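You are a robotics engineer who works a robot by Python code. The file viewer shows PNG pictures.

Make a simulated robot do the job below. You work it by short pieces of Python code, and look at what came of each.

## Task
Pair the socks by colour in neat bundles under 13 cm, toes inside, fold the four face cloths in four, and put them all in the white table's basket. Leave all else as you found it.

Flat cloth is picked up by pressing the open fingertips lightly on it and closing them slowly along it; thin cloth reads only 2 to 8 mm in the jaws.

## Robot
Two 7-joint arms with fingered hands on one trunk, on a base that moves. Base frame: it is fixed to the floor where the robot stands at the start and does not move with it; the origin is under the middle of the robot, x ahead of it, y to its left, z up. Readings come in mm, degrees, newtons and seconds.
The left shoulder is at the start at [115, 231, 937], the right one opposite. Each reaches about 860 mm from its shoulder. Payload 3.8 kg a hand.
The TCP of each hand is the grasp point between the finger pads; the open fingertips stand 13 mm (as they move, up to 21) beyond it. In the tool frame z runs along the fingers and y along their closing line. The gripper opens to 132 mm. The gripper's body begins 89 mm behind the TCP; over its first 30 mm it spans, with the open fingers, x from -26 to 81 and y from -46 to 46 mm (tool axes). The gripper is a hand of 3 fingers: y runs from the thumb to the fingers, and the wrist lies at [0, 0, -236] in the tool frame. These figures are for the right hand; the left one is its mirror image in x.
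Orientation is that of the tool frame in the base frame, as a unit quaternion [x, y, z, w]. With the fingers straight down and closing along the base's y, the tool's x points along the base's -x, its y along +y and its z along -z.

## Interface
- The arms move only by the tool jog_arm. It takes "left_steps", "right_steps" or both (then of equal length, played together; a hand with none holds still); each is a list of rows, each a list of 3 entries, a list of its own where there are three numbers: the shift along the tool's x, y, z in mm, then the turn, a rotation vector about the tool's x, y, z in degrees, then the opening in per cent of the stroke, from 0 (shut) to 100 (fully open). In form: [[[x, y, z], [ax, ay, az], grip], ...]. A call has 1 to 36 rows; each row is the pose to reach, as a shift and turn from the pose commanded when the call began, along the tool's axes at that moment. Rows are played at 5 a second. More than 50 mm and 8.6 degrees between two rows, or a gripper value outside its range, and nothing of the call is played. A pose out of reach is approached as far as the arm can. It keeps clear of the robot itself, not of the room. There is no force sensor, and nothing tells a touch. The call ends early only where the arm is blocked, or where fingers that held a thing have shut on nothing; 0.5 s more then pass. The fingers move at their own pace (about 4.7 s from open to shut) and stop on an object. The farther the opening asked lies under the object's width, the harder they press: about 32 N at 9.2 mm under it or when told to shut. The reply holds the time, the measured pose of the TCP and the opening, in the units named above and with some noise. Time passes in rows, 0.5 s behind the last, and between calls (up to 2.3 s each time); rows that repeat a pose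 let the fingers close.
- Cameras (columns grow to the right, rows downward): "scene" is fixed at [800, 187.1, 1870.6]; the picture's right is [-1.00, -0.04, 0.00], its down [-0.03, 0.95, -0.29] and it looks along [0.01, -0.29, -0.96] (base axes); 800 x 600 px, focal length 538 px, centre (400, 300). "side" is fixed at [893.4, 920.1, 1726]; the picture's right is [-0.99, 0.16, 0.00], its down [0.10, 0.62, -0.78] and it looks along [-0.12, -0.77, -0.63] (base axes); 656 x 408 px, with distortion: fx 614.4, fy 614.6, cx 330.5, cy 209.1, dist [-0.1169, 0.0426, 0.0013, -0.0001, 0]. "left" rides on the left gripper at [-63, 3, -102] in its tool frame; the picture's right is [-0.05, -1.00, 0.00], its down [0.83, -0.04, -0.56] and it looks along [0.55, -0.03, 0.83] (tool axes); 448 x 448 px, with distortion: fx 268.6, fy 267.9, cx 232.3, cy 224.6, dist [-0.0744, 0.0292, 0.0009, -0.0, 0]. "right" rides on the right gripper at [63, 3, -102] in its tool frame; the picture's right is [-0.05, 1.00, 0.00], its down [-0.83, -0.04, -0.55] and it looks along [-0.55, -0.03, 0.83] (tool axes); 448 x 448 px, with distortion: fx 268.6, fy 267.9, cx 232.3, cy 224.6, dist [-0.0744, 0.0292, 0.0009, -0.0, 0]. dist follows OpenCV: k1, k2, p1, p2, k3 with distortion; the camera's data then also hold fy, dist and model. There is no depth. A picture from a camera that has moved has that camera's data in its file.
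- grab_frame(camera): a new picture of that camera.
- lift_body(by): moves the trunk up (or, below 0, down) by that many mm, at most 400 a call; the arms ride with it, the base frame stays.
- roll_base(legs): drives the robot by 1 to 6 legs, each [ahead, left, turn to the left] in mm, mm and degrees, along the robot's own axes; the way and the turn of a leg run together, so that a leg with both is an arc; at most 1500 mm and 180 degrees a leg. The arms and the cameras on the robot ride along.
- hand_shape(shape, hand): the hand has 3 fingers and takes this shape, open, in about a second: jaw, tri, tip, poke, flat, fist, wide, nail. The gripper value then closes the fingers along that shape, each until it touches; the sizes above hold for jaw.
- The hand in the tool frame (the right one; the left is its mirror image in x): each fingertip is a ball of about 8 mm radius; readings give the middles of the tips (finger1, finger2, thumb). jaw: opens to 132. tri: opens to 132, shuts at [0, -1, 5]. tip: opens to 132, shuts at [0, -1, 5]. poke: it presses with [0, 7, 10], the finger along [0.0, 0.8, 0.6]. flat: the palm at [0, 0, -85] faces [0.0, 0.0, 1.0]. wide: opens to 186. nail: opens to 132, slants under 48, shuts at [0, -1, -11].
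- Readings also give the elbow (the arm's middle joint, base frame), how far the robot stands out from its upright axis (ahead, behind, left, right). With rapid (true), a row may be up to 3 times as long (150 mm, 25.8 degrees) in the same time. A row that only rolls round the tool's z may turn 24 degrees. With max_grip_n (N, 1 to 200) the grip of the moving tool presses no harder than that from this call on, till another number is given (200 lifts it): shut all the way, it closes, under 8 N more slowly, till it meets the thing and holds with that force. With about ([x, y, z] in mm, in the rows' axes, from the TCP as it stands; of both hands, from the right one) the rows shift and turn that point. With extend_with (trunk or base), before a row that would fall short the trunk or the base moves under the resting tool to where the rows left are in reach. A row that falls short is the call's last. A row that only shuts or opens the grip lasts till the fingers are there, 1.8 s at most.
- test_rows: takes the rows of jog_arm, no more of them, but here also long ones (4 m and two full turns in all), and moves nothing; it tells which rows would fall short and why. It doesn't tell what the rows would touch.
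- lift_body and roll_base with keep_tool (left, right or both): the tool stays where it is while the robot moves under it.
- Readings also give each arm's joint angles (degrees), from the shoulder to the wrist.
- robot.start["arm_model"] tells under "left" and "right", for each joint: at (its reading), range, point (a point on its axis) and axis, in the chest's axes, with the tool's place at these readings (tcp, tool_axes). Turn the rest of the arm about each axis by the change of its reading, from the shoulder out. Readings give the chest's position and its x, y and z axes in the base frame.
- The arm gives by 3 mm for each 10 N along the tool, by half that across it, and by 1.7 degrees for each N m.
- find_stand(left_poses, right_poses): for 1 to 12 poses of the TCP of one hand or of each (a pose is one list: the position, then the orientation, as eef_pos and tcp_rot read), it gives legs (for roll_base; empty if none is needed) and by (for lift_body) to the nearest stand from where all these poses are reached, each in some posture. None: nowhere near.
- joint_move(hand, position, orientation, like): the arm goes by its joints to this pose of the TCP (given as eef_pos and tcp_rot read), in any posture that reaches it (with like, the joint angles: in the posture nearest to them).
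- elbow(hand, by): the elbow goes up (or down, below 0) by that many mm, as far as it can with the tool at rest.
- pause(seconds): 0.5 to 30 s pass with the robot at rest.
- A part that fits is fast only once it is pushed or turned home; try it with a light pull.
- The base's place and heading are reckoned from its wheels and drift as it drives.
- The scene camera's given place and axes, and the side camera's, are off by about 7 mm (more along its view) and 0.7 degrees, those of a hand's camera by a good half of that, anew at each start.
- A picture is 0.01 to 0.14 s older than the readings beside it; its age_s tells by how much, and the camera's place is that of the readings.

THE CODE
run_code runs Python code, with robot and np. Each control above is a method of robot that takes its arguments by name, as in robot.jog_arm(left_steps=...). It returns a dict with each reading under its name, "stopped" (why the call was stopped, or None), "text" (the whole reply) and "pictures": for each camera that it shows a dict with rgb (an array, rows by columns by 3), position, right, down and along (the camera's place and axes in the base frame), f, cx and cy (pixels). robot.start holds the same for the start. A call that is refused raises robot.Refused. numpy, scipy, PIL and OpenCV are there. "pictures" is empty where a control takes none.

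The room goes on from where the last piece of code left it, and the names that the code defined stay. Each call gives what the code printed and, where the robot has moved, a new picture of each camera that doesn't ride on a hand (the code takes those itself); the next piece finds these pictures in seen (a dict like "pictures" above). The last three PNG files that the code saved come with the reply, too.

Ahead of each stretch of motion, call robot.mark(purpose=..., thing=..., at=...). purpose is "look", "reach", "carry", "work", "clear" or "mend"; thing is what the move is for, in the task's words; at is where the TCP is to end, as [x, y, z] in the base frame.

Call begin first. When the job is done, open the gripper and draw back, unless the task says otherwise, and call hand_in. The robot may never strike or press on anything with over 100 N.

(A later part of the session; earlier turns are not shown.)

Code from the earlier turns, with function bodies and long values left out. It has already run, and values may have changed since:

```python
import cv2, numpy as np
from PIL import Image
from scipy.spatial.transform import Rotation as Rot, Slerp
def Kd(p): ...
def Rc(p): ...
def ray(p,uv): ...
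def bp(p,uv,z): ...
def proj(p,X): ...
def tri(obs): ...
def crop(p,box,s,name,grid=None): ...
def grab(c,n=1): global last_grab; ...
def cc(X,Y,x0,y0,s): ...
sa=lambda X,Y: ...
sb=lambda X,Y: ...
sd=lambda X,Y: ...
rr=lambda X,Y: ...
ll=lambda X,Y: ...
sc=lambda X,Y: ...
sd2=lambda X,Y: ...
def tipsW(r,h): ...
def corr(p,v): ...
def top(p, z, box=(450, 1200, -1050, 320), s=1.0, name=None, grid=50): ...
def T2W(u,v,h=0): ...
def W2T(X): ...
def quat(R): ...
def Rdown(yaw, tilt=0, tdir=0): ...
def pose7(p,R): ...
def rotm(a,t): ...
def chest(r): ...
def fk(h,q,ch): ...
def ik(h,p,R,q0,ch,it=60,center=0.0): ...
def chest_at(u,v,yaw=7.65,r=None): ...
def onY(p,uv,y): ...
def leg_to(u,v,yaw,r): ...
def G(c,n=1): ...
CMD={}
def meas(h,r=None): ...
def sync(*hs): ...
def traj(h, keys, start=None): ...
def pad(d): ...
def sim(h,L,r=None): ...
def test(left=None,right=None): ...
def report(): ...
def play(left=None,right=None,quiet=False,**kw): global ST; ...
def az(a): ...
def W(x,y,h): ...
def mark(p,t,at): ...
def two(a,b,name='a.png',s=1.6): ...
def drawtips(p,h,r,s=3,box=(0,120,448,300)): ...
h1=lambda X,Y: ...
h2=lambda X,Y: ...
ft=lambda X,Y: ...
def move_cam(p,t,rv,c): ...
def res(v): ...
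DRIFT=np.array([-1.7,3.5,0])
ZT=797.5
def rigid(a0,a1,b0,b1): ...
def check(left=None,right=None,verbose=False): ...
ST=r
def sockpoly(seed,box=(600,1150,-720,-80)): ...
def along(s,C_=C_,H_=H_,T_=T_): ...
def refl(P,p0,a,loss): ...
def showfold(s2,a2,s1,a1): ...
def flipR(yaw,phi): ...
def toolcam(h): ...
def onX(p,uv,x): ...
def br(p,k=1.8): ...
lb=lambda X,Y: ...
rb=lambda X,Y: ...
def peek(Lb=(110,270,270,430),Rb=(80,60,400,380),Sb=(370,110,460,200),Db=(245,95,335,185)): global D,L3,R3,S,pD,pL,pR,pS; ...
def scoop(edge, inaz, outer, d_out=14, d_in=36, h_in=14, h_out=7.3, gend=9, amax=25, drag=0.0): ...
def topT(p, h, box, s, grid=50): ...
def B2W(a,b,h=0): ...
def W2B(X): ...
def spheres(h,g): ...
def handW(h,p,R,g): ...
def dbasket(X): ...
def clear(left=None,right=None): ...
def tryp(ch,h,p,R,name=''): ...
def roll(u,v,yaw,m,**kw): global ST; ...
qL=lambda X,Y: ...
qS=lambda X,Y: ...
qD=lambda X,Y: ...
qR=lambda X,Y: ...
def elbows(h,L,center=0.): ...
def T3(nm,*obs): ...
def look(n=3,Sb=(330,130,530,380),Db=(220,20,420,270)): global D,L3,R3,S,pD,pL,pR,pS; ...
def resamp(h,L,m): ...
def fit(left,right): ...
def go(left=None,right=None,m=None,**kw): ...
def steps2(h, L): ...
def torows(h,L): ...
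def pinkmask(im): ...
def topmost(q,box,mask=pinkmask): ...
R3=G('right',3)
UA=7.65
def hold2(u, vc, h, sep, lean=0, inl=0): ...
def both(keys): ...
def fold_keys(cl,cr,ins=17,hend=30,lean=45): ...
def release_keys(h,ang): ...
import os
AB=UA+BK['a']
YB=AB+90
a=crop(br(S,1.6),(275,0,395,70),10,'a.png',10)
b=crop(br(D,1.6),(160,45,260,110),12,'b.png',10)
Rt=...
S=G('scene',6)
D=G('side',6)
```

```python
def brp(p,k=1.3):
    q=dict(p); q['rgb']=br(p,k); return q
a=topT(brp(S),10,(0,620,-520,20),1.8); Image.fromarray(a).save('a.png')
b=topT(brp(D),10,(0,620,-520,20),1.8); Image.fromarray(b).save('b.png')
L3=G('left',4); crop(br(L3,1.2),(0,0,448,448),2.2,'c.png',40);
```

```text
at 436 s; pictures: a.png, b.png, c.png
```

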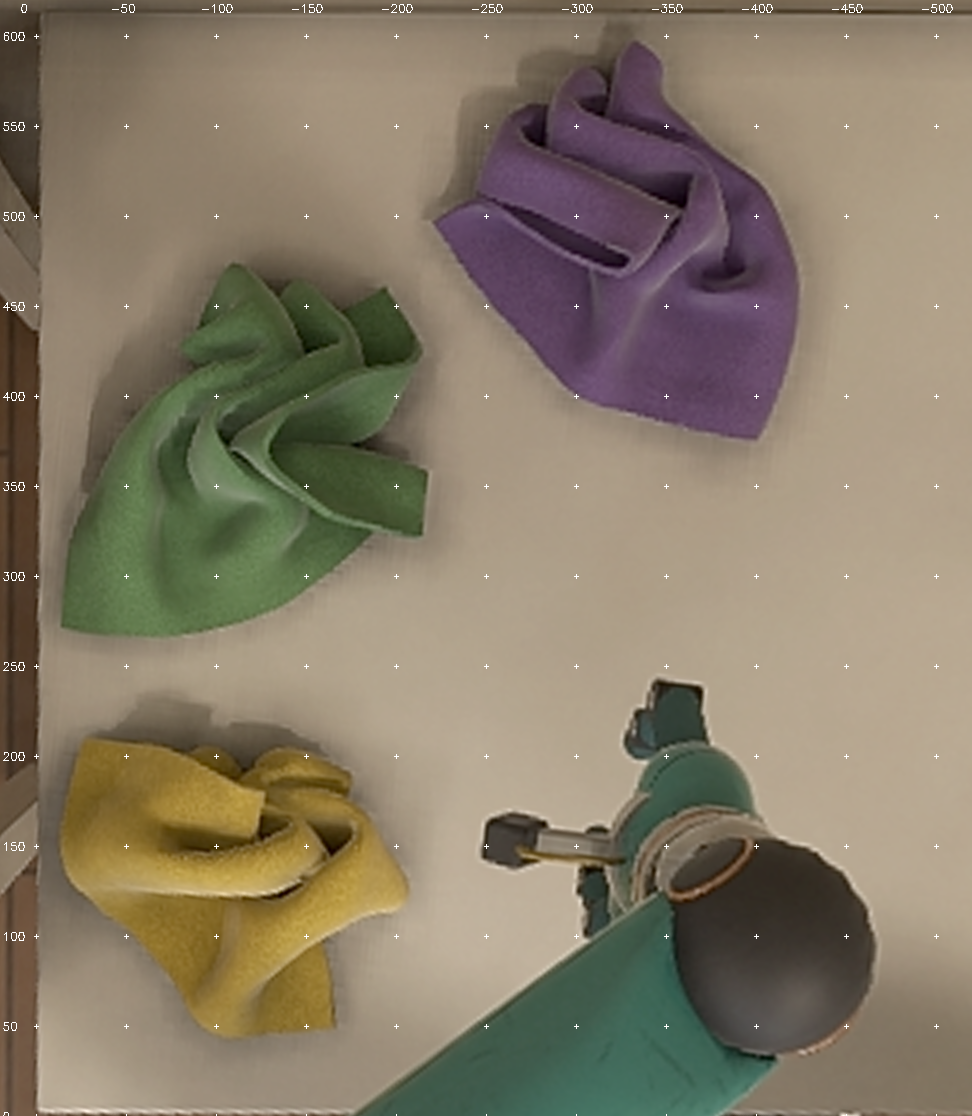

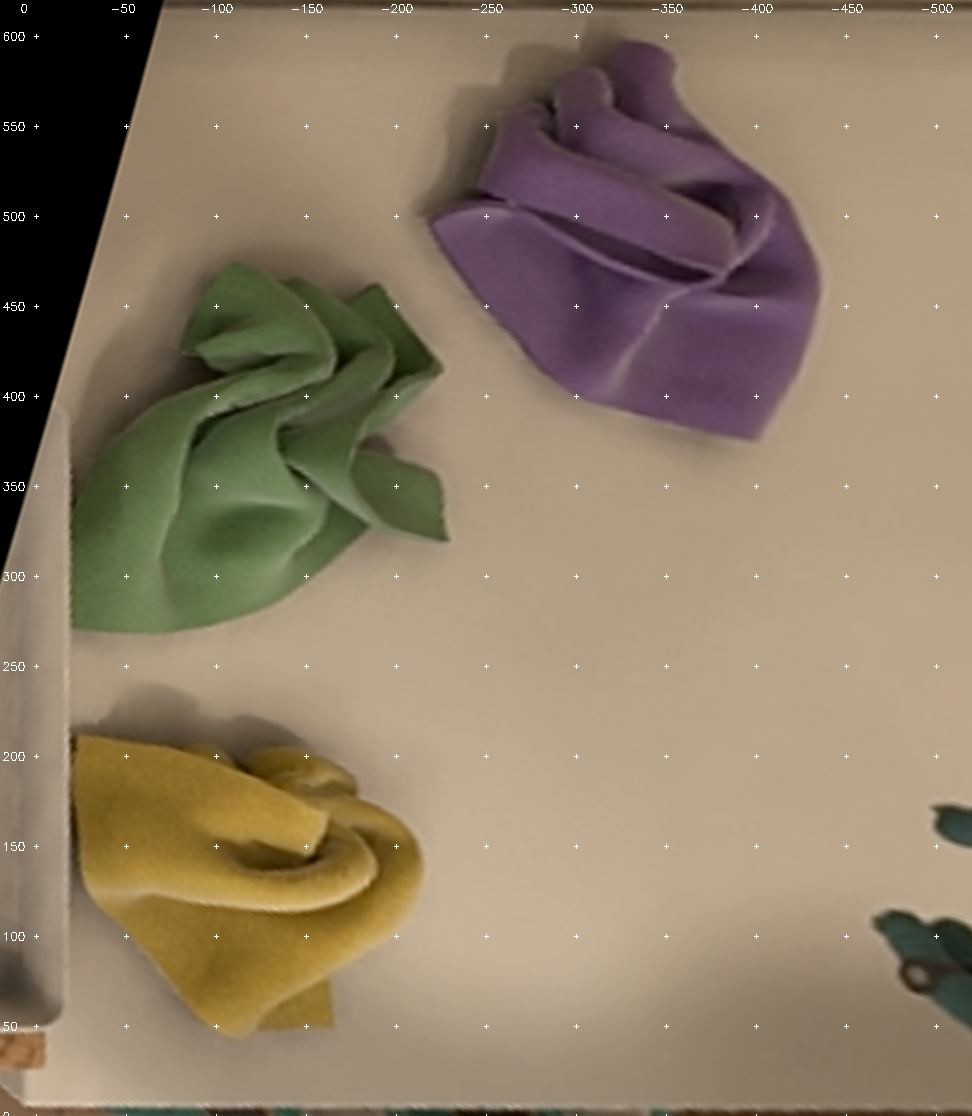

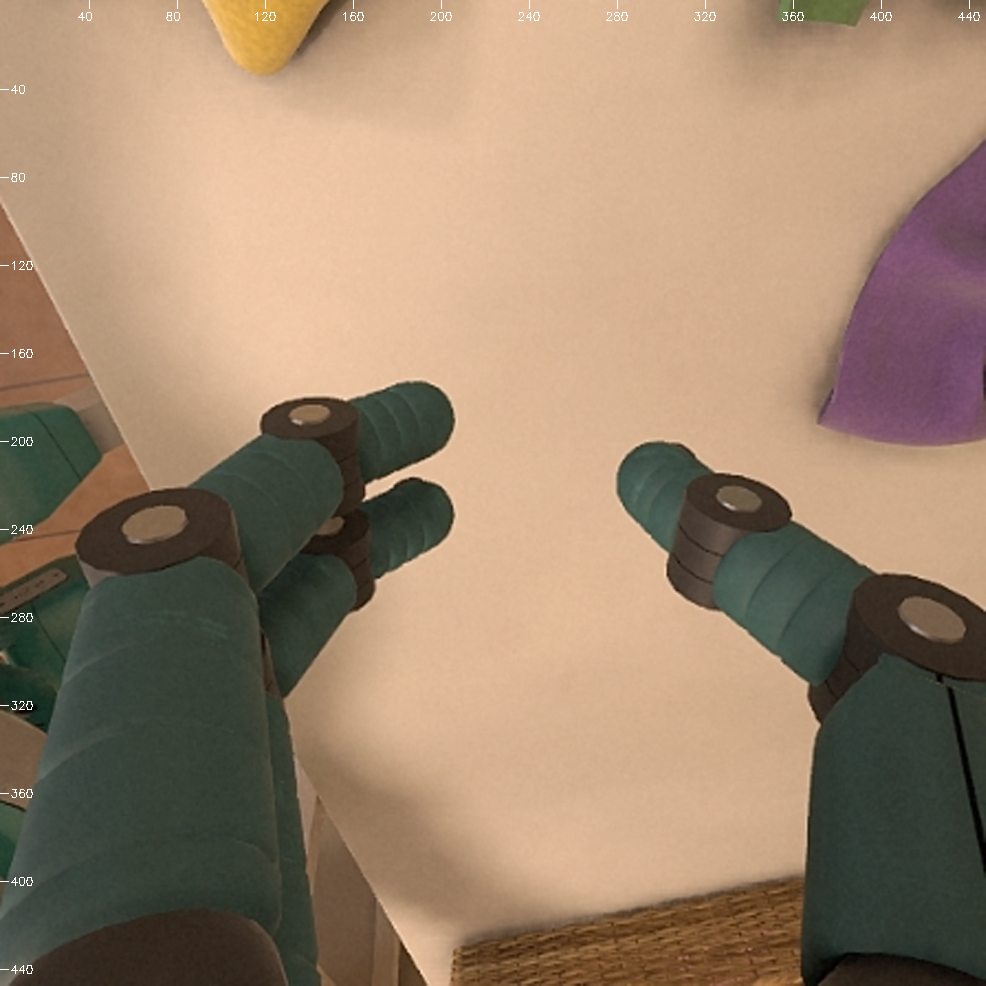

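```python
def pose7(p,R): return [float(x) for x in p]+[float(x) for x in Rot.from_matrix(R).as_quat()]
pA=T2W(397,-383,16); pB=T2W(490,-250,16)
def fs(Lp,Rp):
    kw={}
    if Lp: kw['left_poses']=[pose7(*x) for x in Lp]
    if Rp: kw['right_poses']=[pose7(*x) for x in Rp]
    r=robot.find_stand(**kw); print(r['text'][:600]); return r
fs([(pB,Rdown(47))],[(pA,Rdown(84))])
fs(None,[(pA,Rdown(84))])
fs([(pA,Rdown(84))],None)
fs([(pB,Rdown(47))],None)
```

```text
legs: [[150.0, 150.0, 0.0]]
by: 0.0
legs: [[150.0, 150.0, 0.0]]
by: 0.0
legs: [[75.0, 0.0, 0.0]]
by: -100.0
legs: [[150.0, 0.0, 0.0], [0.0, 0.0, -15.0]]
by: 0.0
at 436 s; pictures: scene, side
```

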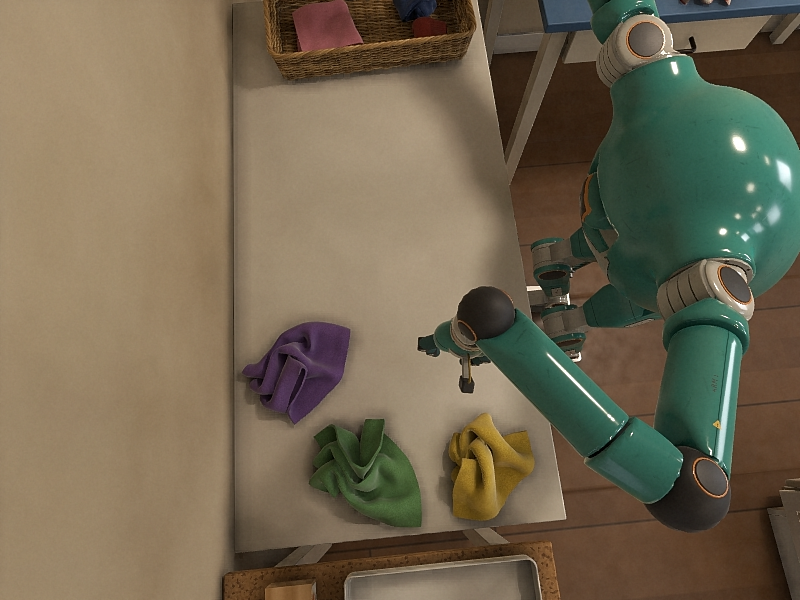

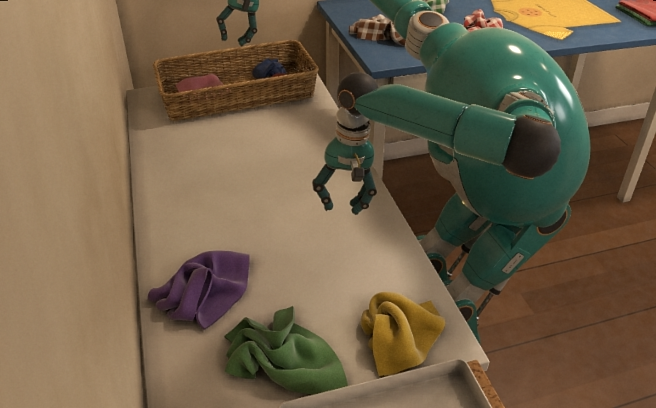

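```python
S=G('scene',3);D=G('side',3)
s_=br(S,1.5).copy(); d_=br(D,1.5).copy()
a=crop(s_,(490,130,700,400),3.6,'a.png',20); b=crop(d_,(380,90,590,360),3.6,'b.png',20)
Image.fromarray(np.hstack([a,b])).save('a.png'); os.remove('b.png')
for u in (0,-100,-200):
    for h in (0,-350,-700):
        print(u,h,[ (np.round(proj(S,T2W(u,v,h))),np.round(proj(D,T2W(u,v,h)))) for v in (-450,-650)])
```

```text
0 0 [(array([526., 291.]), array([401., 213.])), (array([511., 205.]), array([373., 167.]))]
0 -350 [(array([497., 330.]), array([391., 312.])), (array([487., 262.]), array([367., 263.]))]
0 -700 [(array([480., 355.]), array([383., 387.])), (array([471., 299.]), array([362., 338.]))]
-100 0 [(array([573., 286.]), array([439., 206.])), (array([556., 201.]), array([408., 161.]))]
-100 -350 [(array([534., 327.]), array([424., 304.])), (array([522., 259.]), array([398., 257.]))]
-100 -700 [(array([509., 352.]), array([413., 379.])), (array([500., 296.]), array([390., 332.]))]
-200 0 [(array([619., 282.]), array([476., 199.])), (array([600., 198.]), array([442., 155.]))]
-200 -350 [(array([570., 323.]), array([457., 297.])), (array([556., 256.]), array([429., 250.]))]
-200 -700 [(array([538., 350.]), array([441., 371.])), (array([529., 293.]), array([417., 325.]))]
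at 436 s; pictures: a.png
```

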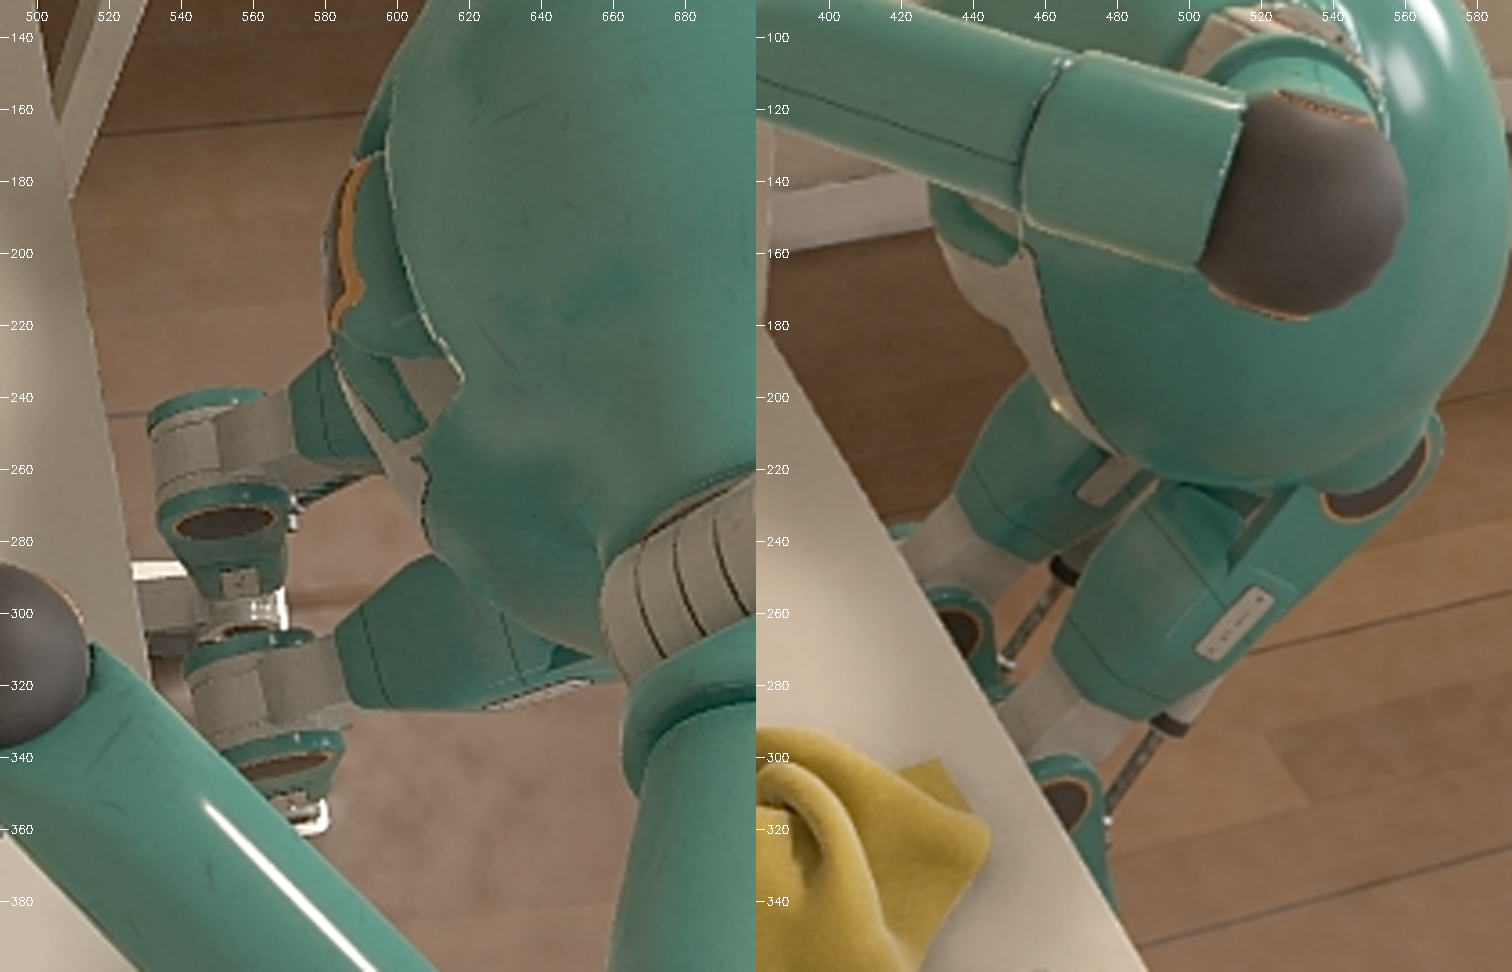

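```python
def onv(p,uv,v):
    o=np.array(p['position']); X=bp(p,uv,ZT); d=X-o
    a=W2T(o); b=W2T(X); t=(v-a[1])/(b[1]-a[1]); return (a+t*(b-a)).round()
for uv in [(428,140),(430,155),(436,172),(450,181),(456,192),(464,205),(478,218)]: print(uv,onv(D,uv,-550),onv(D,uv,-500))
for uv in [(487,230),(472,250),(461,274),(447,292)]: print('thigh',uv,onv(D,uv,-480))
ch=chest(ST)
def chest_at(u,v,yaw=None):
    x,y,hd=ST['robot x, y, heading']; yaw=hd if yaw is None else yaw
    Rz=Rot.from_euler('z',yaw-hd,degrees=True).as_matrix(); c,Rc_=chest(ST); n=T2W(u,v); o=np.array([x,y,0]); n[2]=0
    return n+Rz@(c-o),Rz@Rc_
for st in [(-155,-510),(-150,-500),(-165,-500)]:
    c=chest_at(*st); print(st)
    tryp(c,'left',pB,Rdown(47),'B'); tryp(c,'right',pA,Rdown(84),'A'); tryp(c,'right',B2W(146,4,160),Rdown(YB-8,38,AB),'basket far'); tryp(c,'right',B2W(-30,4,34),Rdown(YB-2,40,AB),'basket near')
```

```text
(428, 140) [-100. -550.  127.] [ -74. -500.  163.]
(430, 155) [-111. -550.   82.] [ -84. -500.  119.]
(436, 172) [-134. -550.   26.] [-106. -500.   66.]
(450, 181) [-178. -550.  -11.] [-148. -500.   30.]
(456, 192) [-201. -550.  -52.] [-171. -500.   -9.]
(464, 205) [-232. -550. -103.] [-201. -500.  -57.]
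(478, 218) [-285. -550. -161.] [-251. -500. -113.]
thigh (487, 230) [-273. -480. -144.]
thigh (472, 250) [-239. -480. -208.]
thigh (461, 274) [-219. -480. -294.]
thigh (447, 292) [-184. -480. -357.]
(-155, -510)
   B             left   err    0 q [111.  57. -90.  63. -78.  78. -21.] elbow h 307
   A             right  err    0 q [124.   9. -95.  46. -72.  78.  74.] elbow h 305
   basket far    right  err    0 q [101. 108. -85.  73. -60.  48. -12.] elbow h 365
   basket near   right  err    0 q [  99.  130. -114.  100.  -31.   20.  -53.] elbow h 383
(-150, -500)
   B             left   err    0 q [111.  57. -90.  65. -78.  78. -19.] elbow h 308
   A             right  err    0 q [124.  12. -95.  52. -73.  77.  76.] elbow h 310
   basket far    right  err    0 q [101. 108. -85.  72. -58.  49. -15.] elbow h 365
   basket near   right  err    0 q [ 100.  130. -115.   98.  -28.   22.  -56.] elbow h 381
(-165, -500)
   B             left   err    0 q [111.  54. -90.  59. -78.  79. -22.] elbow h 304
   A             right  err    0 q [124.  10. -95.  45. -72.  78.  72.] elbow h 303
   basket far    right  err    0 q [101. 105. -84.  68. -58.  50. -15.] elbow h 361
   basket near   right  err    0 q [  99.  127. -114.   97.  -27.   22.  -56.] elbow h 381
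at 436 s; pictures: none, as the robot has not moved
```

```python
c=chest_at(-180,-500)
tryp(c,'left',pB,Rdown(47),'B'); tryp(c,'right',pA,Rdown(84),'A')
S0=G('scene',3)
roll(-180,-500,7.6,('reach','purple face cloth',T2W(286,-250,190)))
print(ST['chest position'],W2T(CMD['left'][0]),W2T(CMD['right'][0]))
look(3,(200,280,480,460),(120,200,380,400))
```

```text
B             left   err    0 q [112.  51. -90.  52. -77.  80. -26.] elbow h 299
   A             right  err    0 q [123.   6. -94.  36. -72.  80.  67.] elbow h 294
rolled [85. 50.  1.] None [-180.7 -499.7] 7.7
[413.9, -237.3, 1078.1] [ 283.3 -246.7  189.4] [  365.5 -1074.9   189.7]
at 437 s; pictures: scene, side, a.png
```

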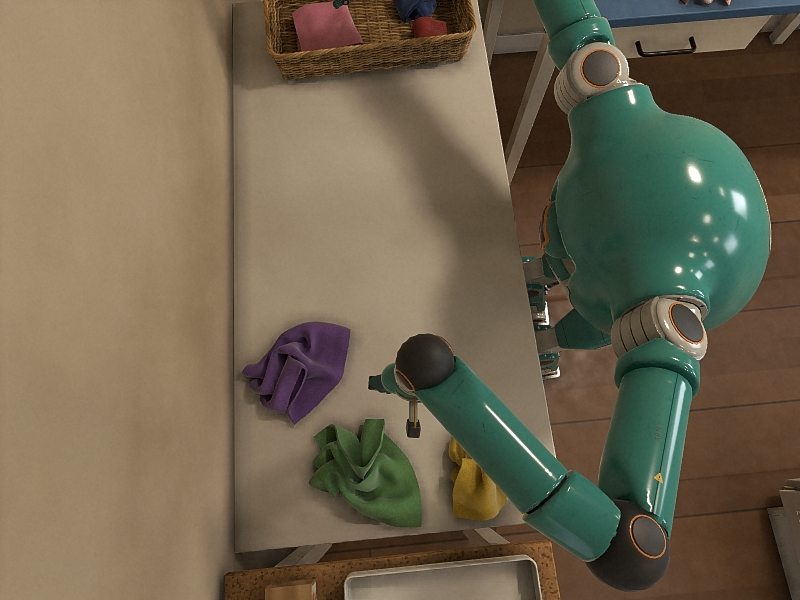

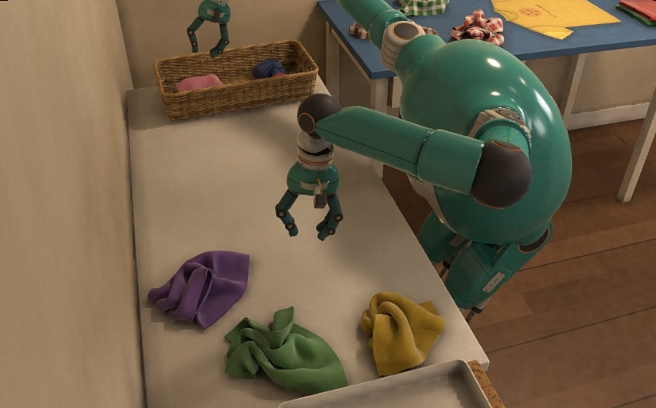

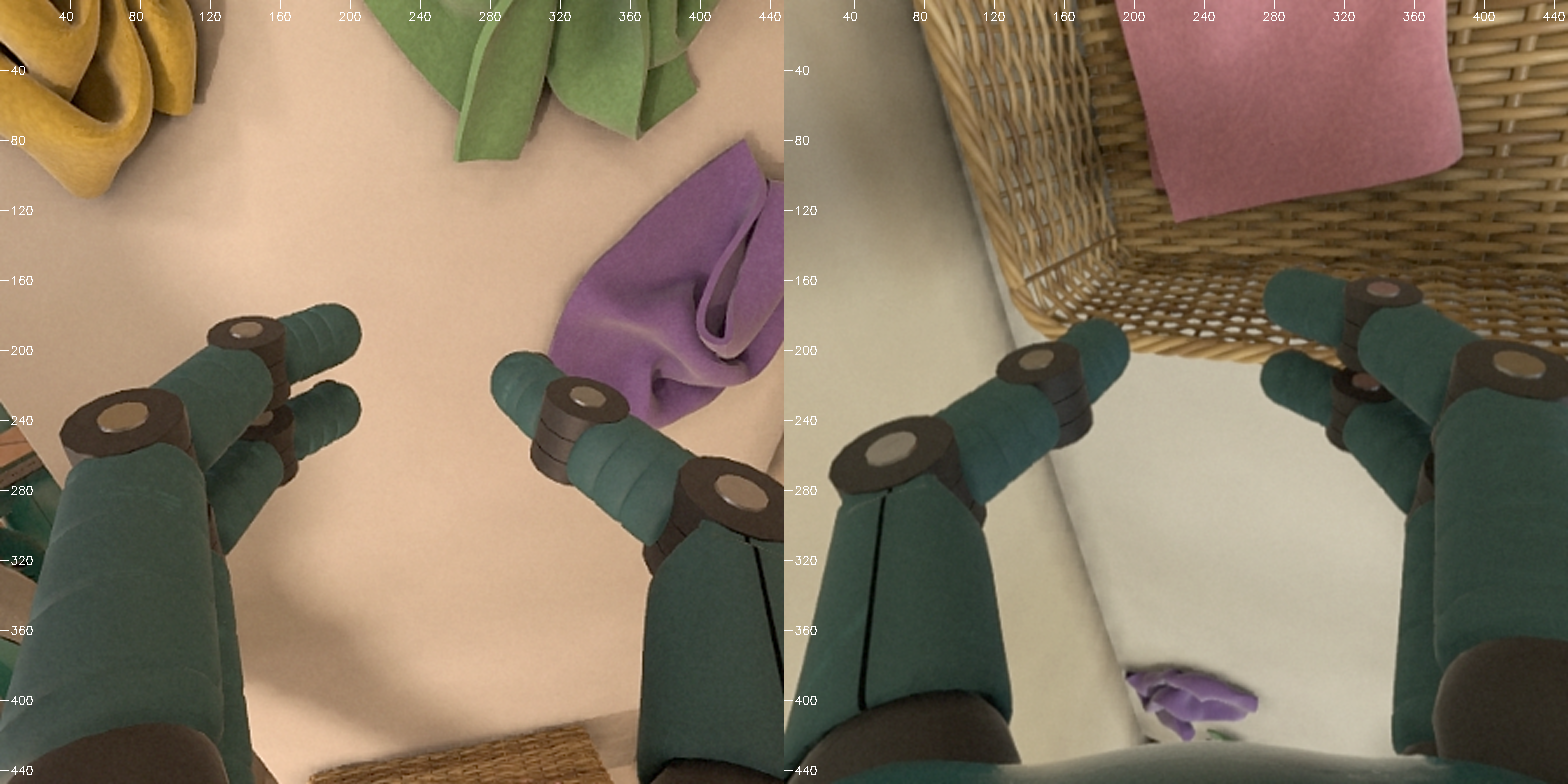

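```python
Lp1=G('left',5); S=G('scene',5); D=G('side',5)
a=crop(br(Lp1,1.3),(300,50,448,260),4.5,'a.png',20)
b=crop(br(S,1.6),(235,312,360,432),945/120,'b.png',10); Image.fromarray(np.hstack([a[:944],b[:944]])).save('a.png')
crop(br(D,1.6),(140,240,260,340),9,'b.png',10)
for nm,X in (('A',W(912,-69,10)),('B',W(1010,124,7))): print(nm,proj(S,X),proj(D,X),proj(Lp1,X))
print(DRIFT)
```

```text
A [350.1 329. ] [248.8 254.2] [301.6 235.1]
B [293.8 423.6] [203.6 328.3] [419.9  76.2]
[-1.7  3.5  0. ]
at 437 s; pictures: a.png, b.png
```

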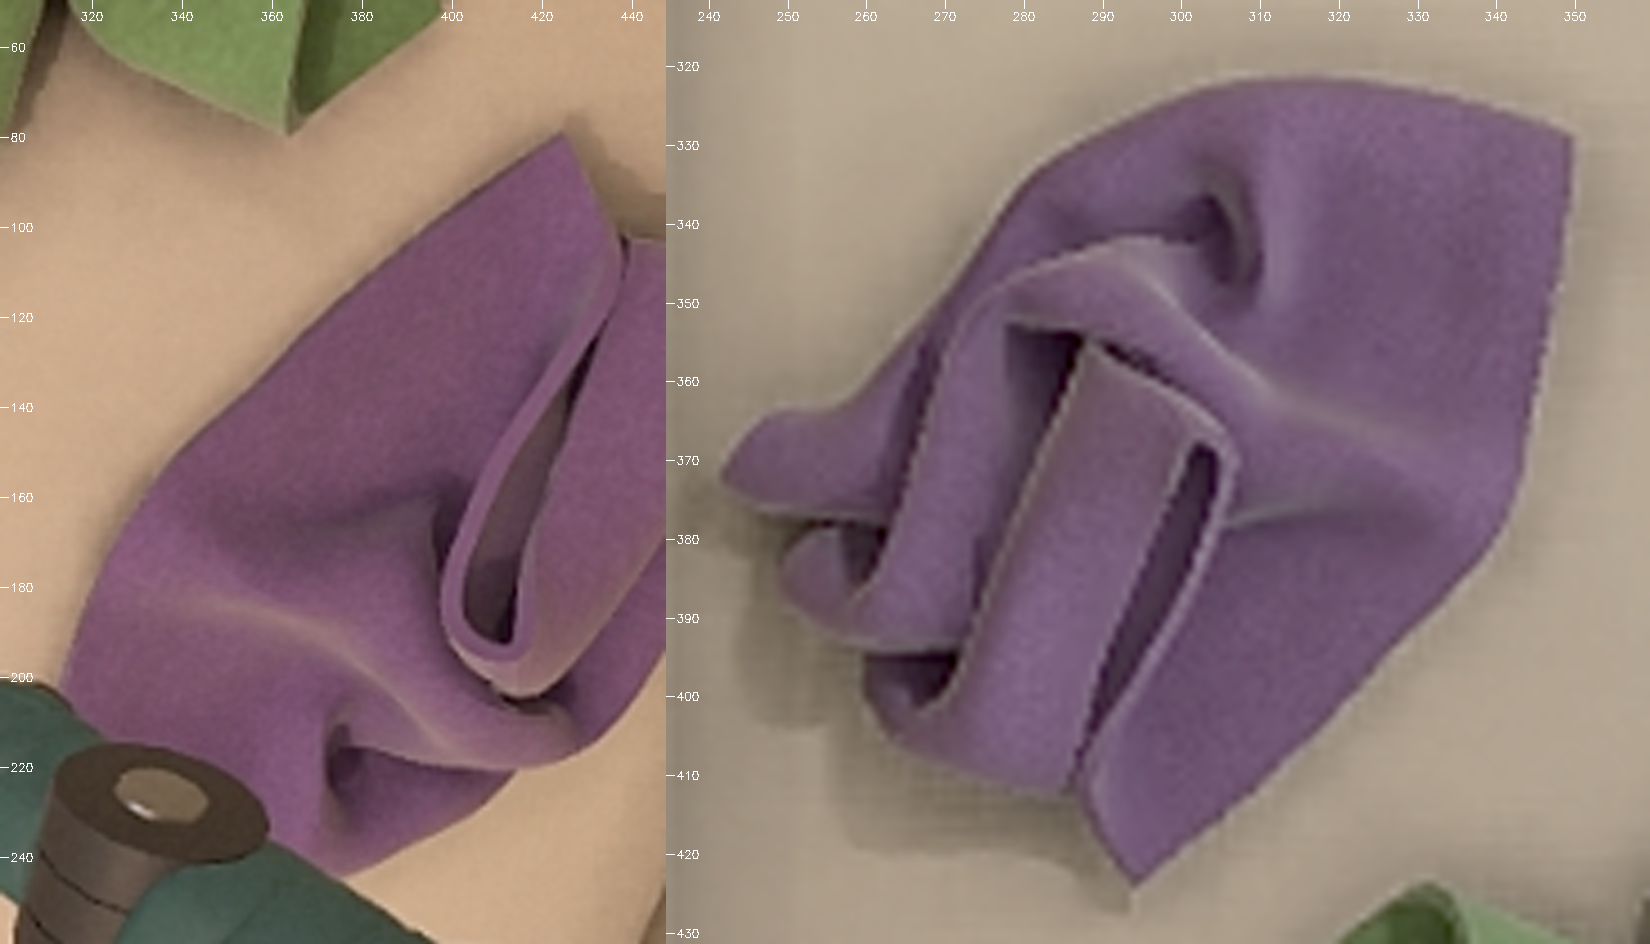

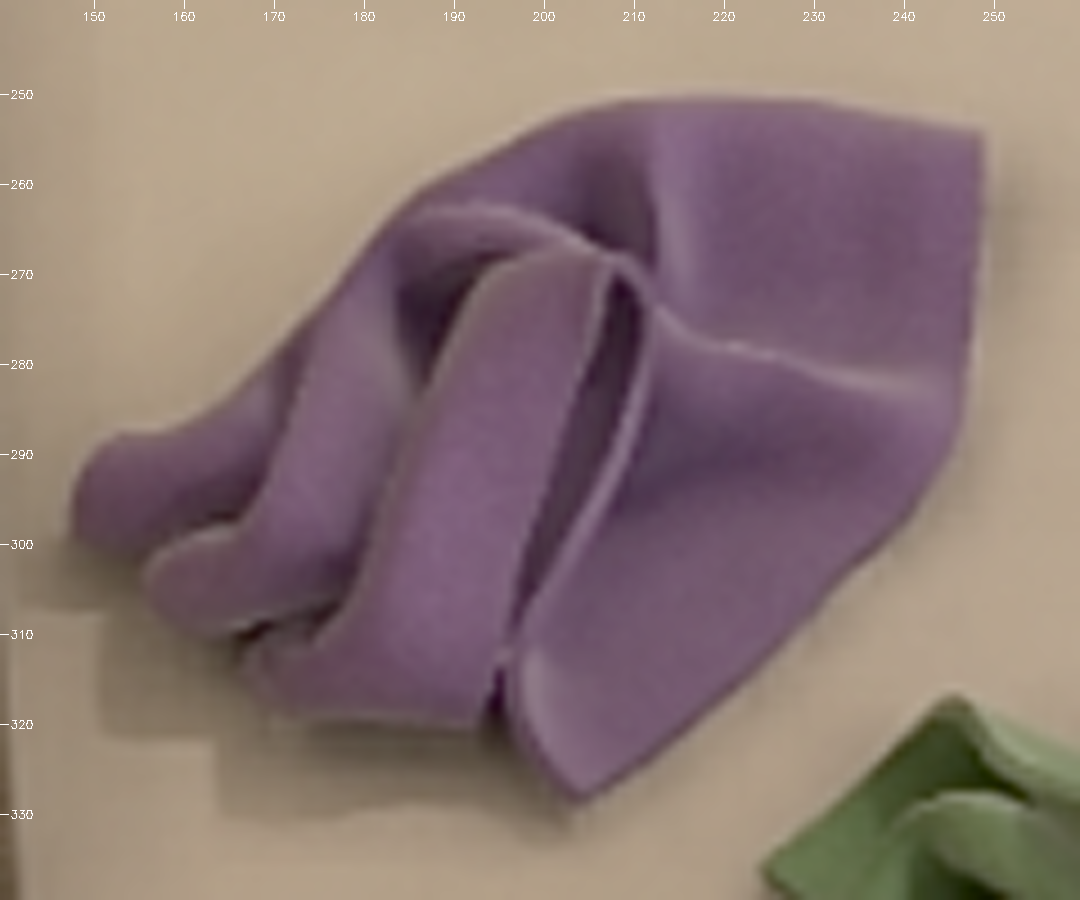

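```python
Lt=traj('left',[(8,T2W(400,-243,160),Rdown(66,2,UA),30),(8,T2W(482,-243,92),Rdown(47),30)])
Rt=traj('right',[(8,T2W(375,-720,185),Rdown(92,8,UA),30),(8,T2W(392,-392,92),Rdown(84),30)])
elbows('left',Lt);elbows('right',Rt)
r=go(Lt,Rt,('reach','purple face cloth'))
look(3,(200,280,480,460),(120,200,380,400))
```

```text
left lowest elbow 15 [ 199.6 -147.8  353.5] [122.  54. -99.  54. -69.  83. -27.] max err 0.0
right lowest elbow 15 [ 208.6 -628.2  329. ] [126.  13. -83.  44. -78.  89.  71.] max err 0.0
resampled 16 -> 18
clear {'basket': (69.1, 1, 'right'), 'table': (79.0, 17, 'left'), 'knuckle': (97.0, 17, 'left'), 'wall': (67.9, 17, 'left'), 'hands': (64.4, 17)}
left T [ 481.4 -243.7   92.7] W [997.1 100.4 890.2] err [-0.5 -0.7  0.7] rot 0.3 w 29.2 tips [[-11.9, 24.5, 6.1], [12.6, 23.7, 6.1], [0.0, -24.1, 3.8]] q [122.  54. -97.  54. -69.  84. -27.] elb [705.1, 158.0, 1149.0]
right T [ 392.5 -392.3   92.5] W [928.7 -58.8 890. ] err [ 0.5 -0.3  0.5] rot 0.3 w 30.0 tips [[12.1, 22.6, 5.3], [-11.5, 23.5, 5.0], [-0.5, -23.6, 4.3]] q [126.  13. -82.  44. -79.  89.  71.] elb [778.1, -316.9, 1123.9]
t 441.6 chest [413.3, -238.0, 1078.0]
at 442 s; pictures: scene, side, a.png
```

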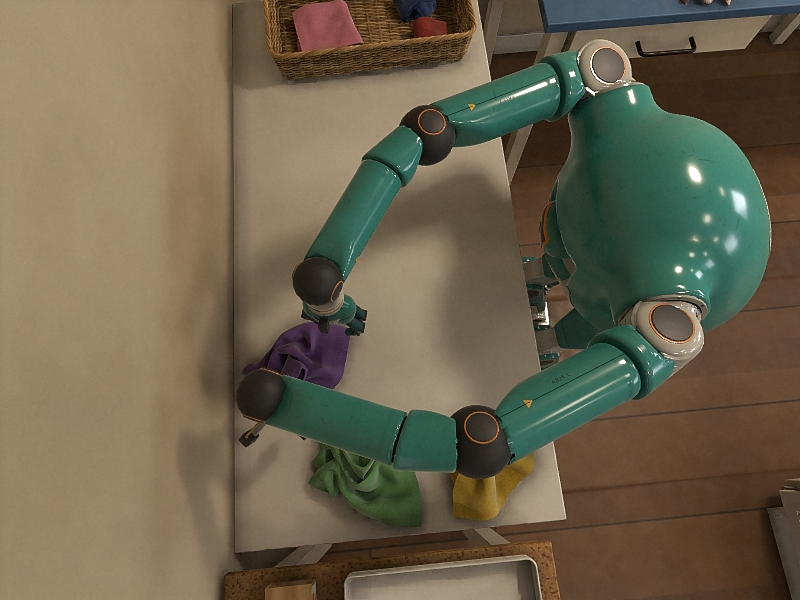

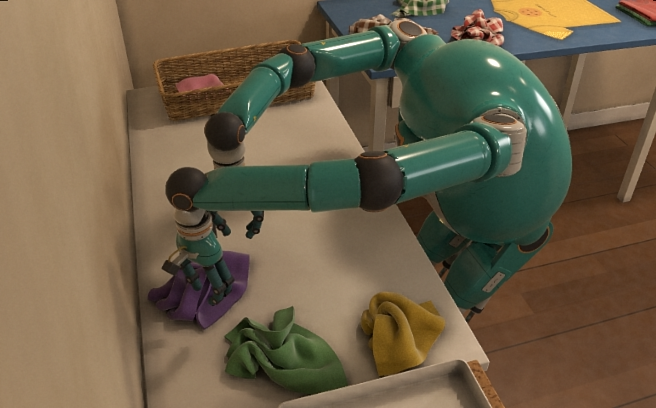

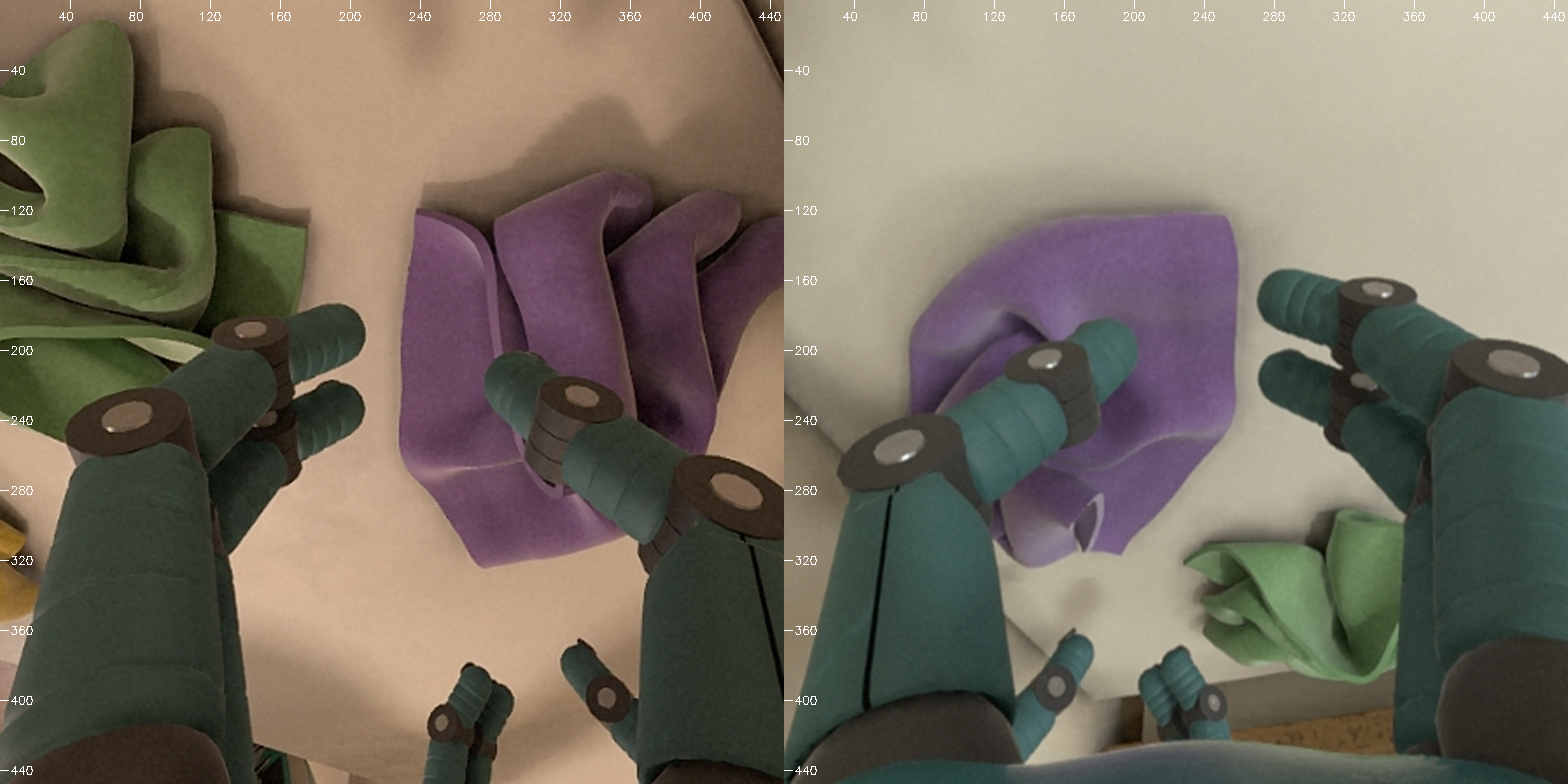

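```python
L3=G('left',6);R3=G('right',6); Lp2=L3; Rp2=R3
a=crop(br(R3,1.3),(170,100,290,260),6,'a.png',10); b=crop(br(L3,1.6),(215,230,375,345),960/115,'b.png',10)
Image.fromarray(np.hstack([a[:959],b[:959]])).save('a.png')
crop(br(L3,1.6),(215,90,375,220),7,'b.png',10)
XB=T3('B',(Lp1,(424.5,79)),(L3,(237,119)),(R3,(192,317))); print(W2T(XB))
XA=T3('A',(L3,(276,324)),(R3,(253,123))); print(W2T(XA))
```

```text
B [1011.  122.] h 11 [1.9, 2.8, 4.4]
[ 497.8 -223.6   11. ]
A [913. -71.] h 13 [2.2, 2.2]
[ 374.9 -402.8   13. ]
at 442 s; pictures: b.png
```

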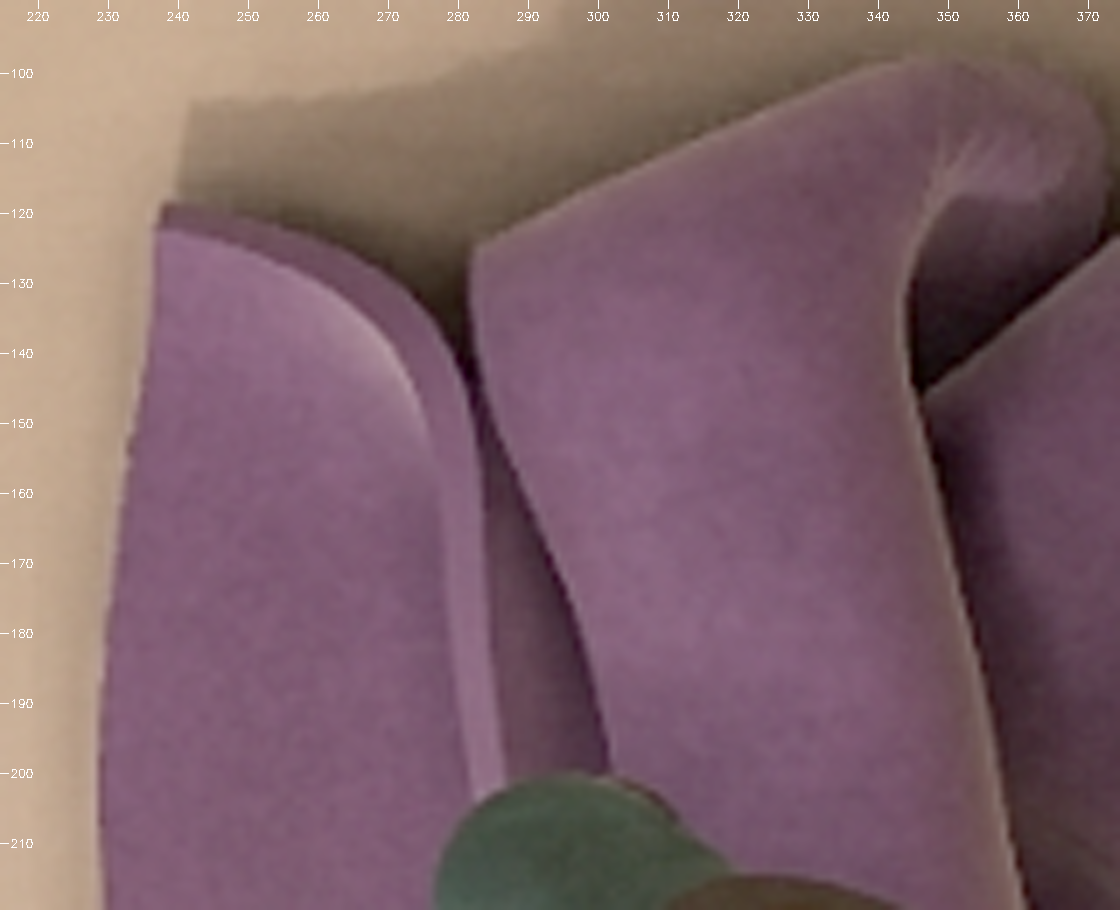

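```python
a=crop(br(R3,1.3),(150,100,290,270),5.5,'c.png',10); b=crop(br(L3,1.6),(215,240,375,345),5.5,'c.png',10)
H=max(a.shape[0],b.shape[0]); im=np.zeros((H,a.shape[1]+b.shape[1],3),np.uint8); im[:a.shape[0],:a.shape[1]]=a; im[:b.shape[0],a.shape[1]:]=b
Image.fromarray(im).save('c.png')
```

```text
at 442 s; pictures: c.png
```

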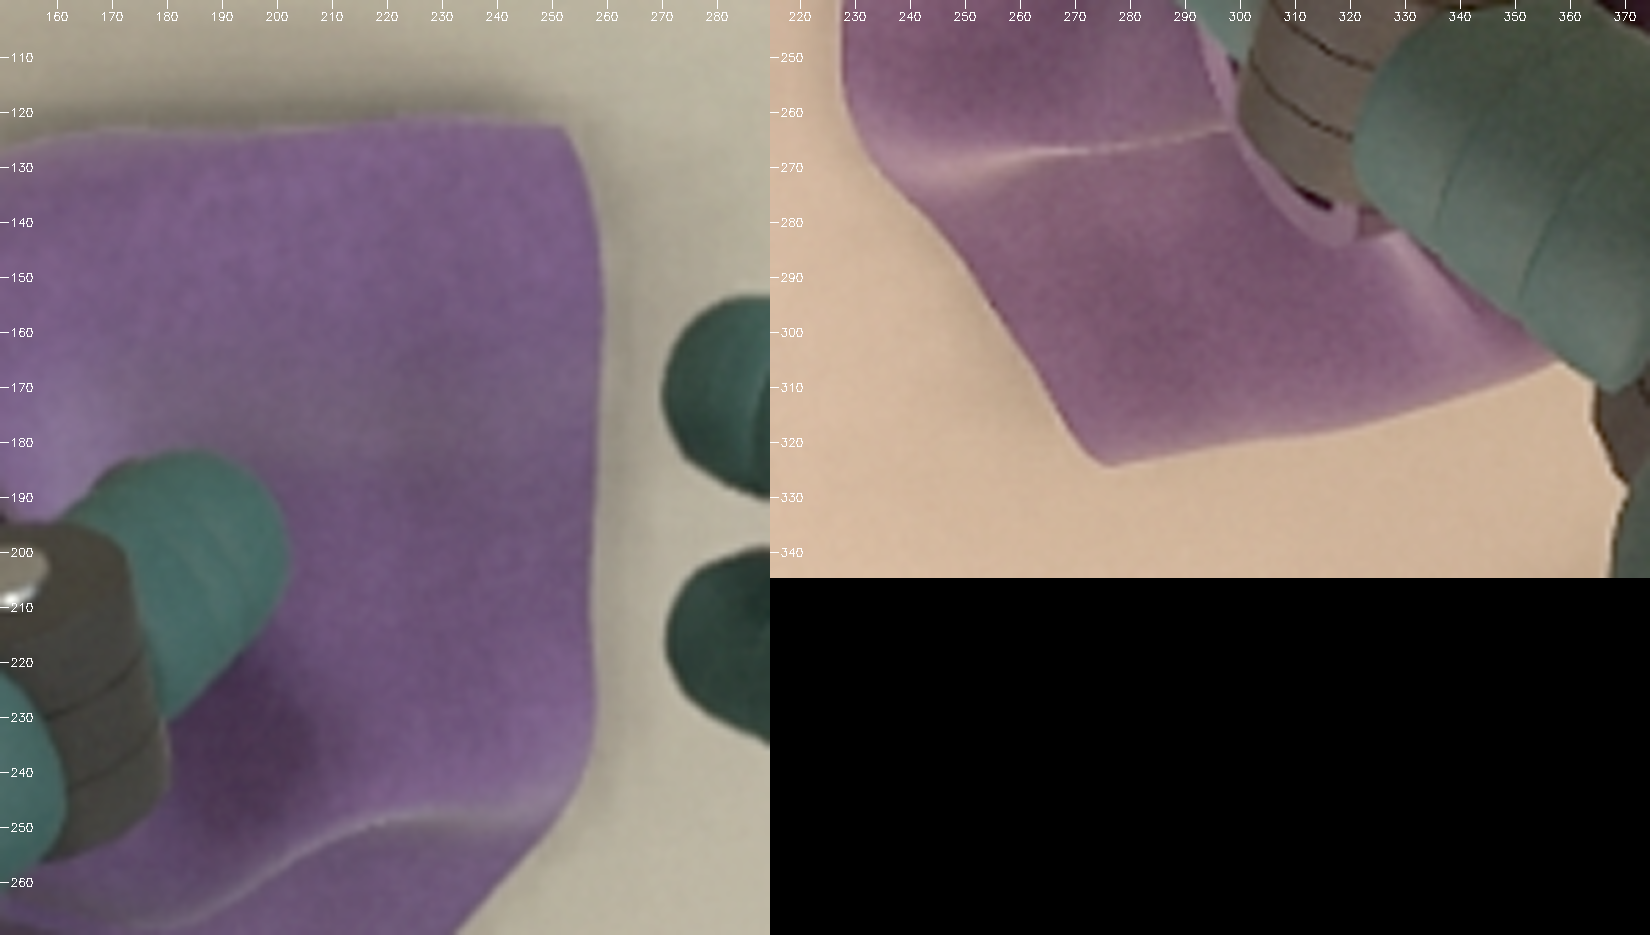

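```python
def epi(p1,pts,p2,box,s,hs=(0,10,20,30,40,50,60),name='b.png',k=1.6):
    im=crop(br(p2,k),box,s,name,10)
    for j,uv in enumerate(pts):
        col=[(255,255,0),(0,255,255),(255,120,0),(0,255,0),(255,255,255),(255,0,0),(120,160,255),(255,0,255)][j%8]
        for h in hs:
            q=proj(p2,bp(p1,uv,ZT+h)); X=int((q[0]-box[0]+.5)*s);Y=int((q[1]-box[1]+.5)*s)
            cv2.circle(im,(X,Y),3,col,-1); cv2.putText(im,str(h),(X+4,Y-3),0,.38,col,1)
    Image.fromarray(im).save(name)
epi(Lp2,[(237.5,122),(255,126),(270,138),(277,160),(280,195),(232,165),(229,210),(283,126)],Lp1,(360,60,448,170),9,hs=(0,10,20,30,40))
```

```text
at 442 s; pictures: b.png
```

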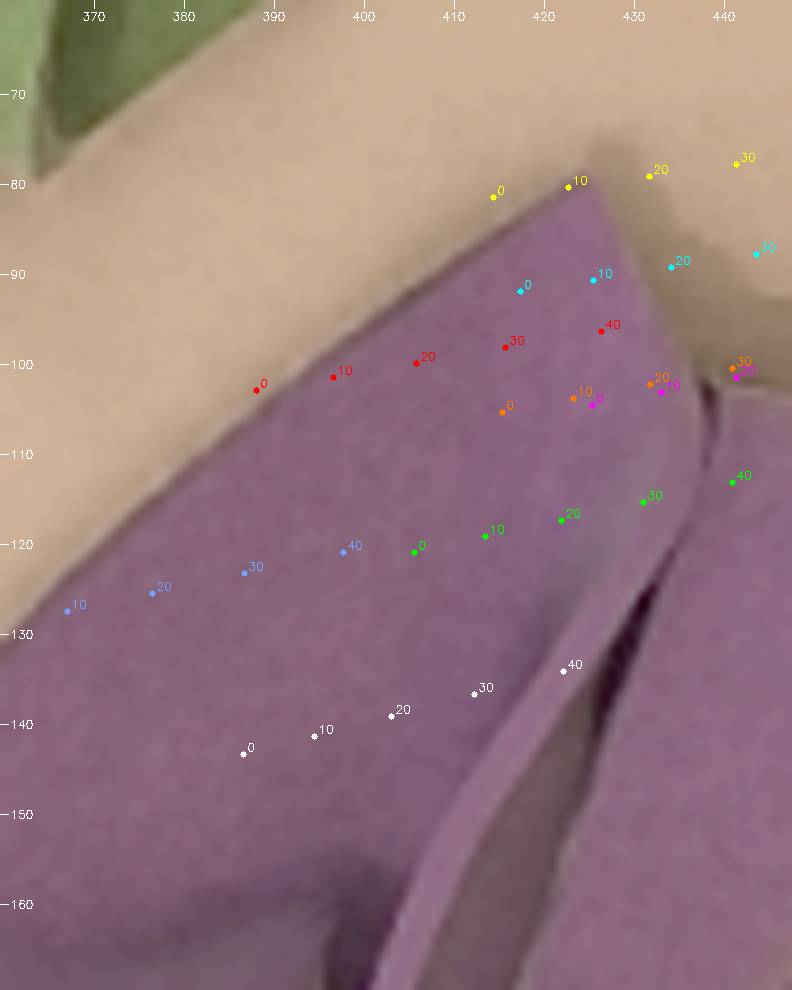

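```python
B0=bp(Lp2,(237.5,122),ZT+12); P1=bp(Lp2,(232,165),ZT+5); P2=bp(Lp2,(229,210),ZT+7)
eal=(P2-B0)[:2]; eal/=np.linalg.norm(eal); ert=np.array([-eal[1],eal[0]]); print(B0,np.degrees(np.arctan2(eal[1],eal[0])),np.degrees(np.arctan2(ert[1],ert[0])))
def loc(X): d=(X-B0)[:2]; return np.round([d@ert,d@eal,X[2]-ZT],1)
for uv,h in [((255,126),15),((270,138),23),((277,160),31),((280,195),38),((283,126),18),((283,145),22),((345,98),30),((232,165),5)]: print(uv,loc(bp(Lp2,uv,ZT+h)))
def Bl(rt,al,h): q=B0[:2]+rt*ert+al*eal; return np.array([q[0],q[1],ZT+h])
def tips(h,p,R,g):
    return [p+R@np.array(x) for x in ([12,g/2+8,5.3],[-12,g/2+8,5.3],[0,-g/2-8.5,4.2])]
def draw(pic,box,s,sets,name='b.png',k=1.6):
    im=crop(br(pic,k),box,s,name,10)
    for col,Xs,rad in sets:
        for X in Xs:
            q=proj(pic,X); rr=rad*pic['f']/((X-np.array(pic['position']))@np.array(pic['along']))
            cv2.circle(im,(int((q[0]-box[0]+.5)*s),int((q[1]-box[1]+.5)*s)),max(2,int(rr*s)),col,1)
    Image.fromarray(im).save(name)
yawB=-52; RB=Rdown(yawB,3,yawB+270); pB=Bl(15,10,17.5)
draw(Lp2,(200,60,340,200),7,[((255,255,0),tips('left',pB,RB,30),8),((0,255,255),tips('left',pB,RB,3),8)])
print([loc(x) for x in tips('left',pB,RB,30)]); tryp(chest(ST),'left',pB,RB,'B')
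```

```text
[1012.6  120.8  809.5] -134.7891343172342 -44.78913431723419
(255, 126) [11.4  0.9 15. ]
(270, 138) [21.   5.6 23. ]
(277, 160) [26.3 16.8 31. ]
(280, 195) [31.  37.8 38. ]
(283, 126) [28.9 -1.5 18. ]
(283, 145) [30.3  9.6 22. ]
(345, 98) [ 59.  -23.2  30. ]
(232, 165) [-0.8 32.8  5. ]
[array([  5.9, -14. ,  11. ]), array([ 29.8, -11. ,  11. ]), array([12. , 33.5, 14.5])]
   B             left   err    0 q [ 110.   44.  -86.   36.  -77.   85. -134.] elbow h 283
at 442 s; pictures: b.png
```

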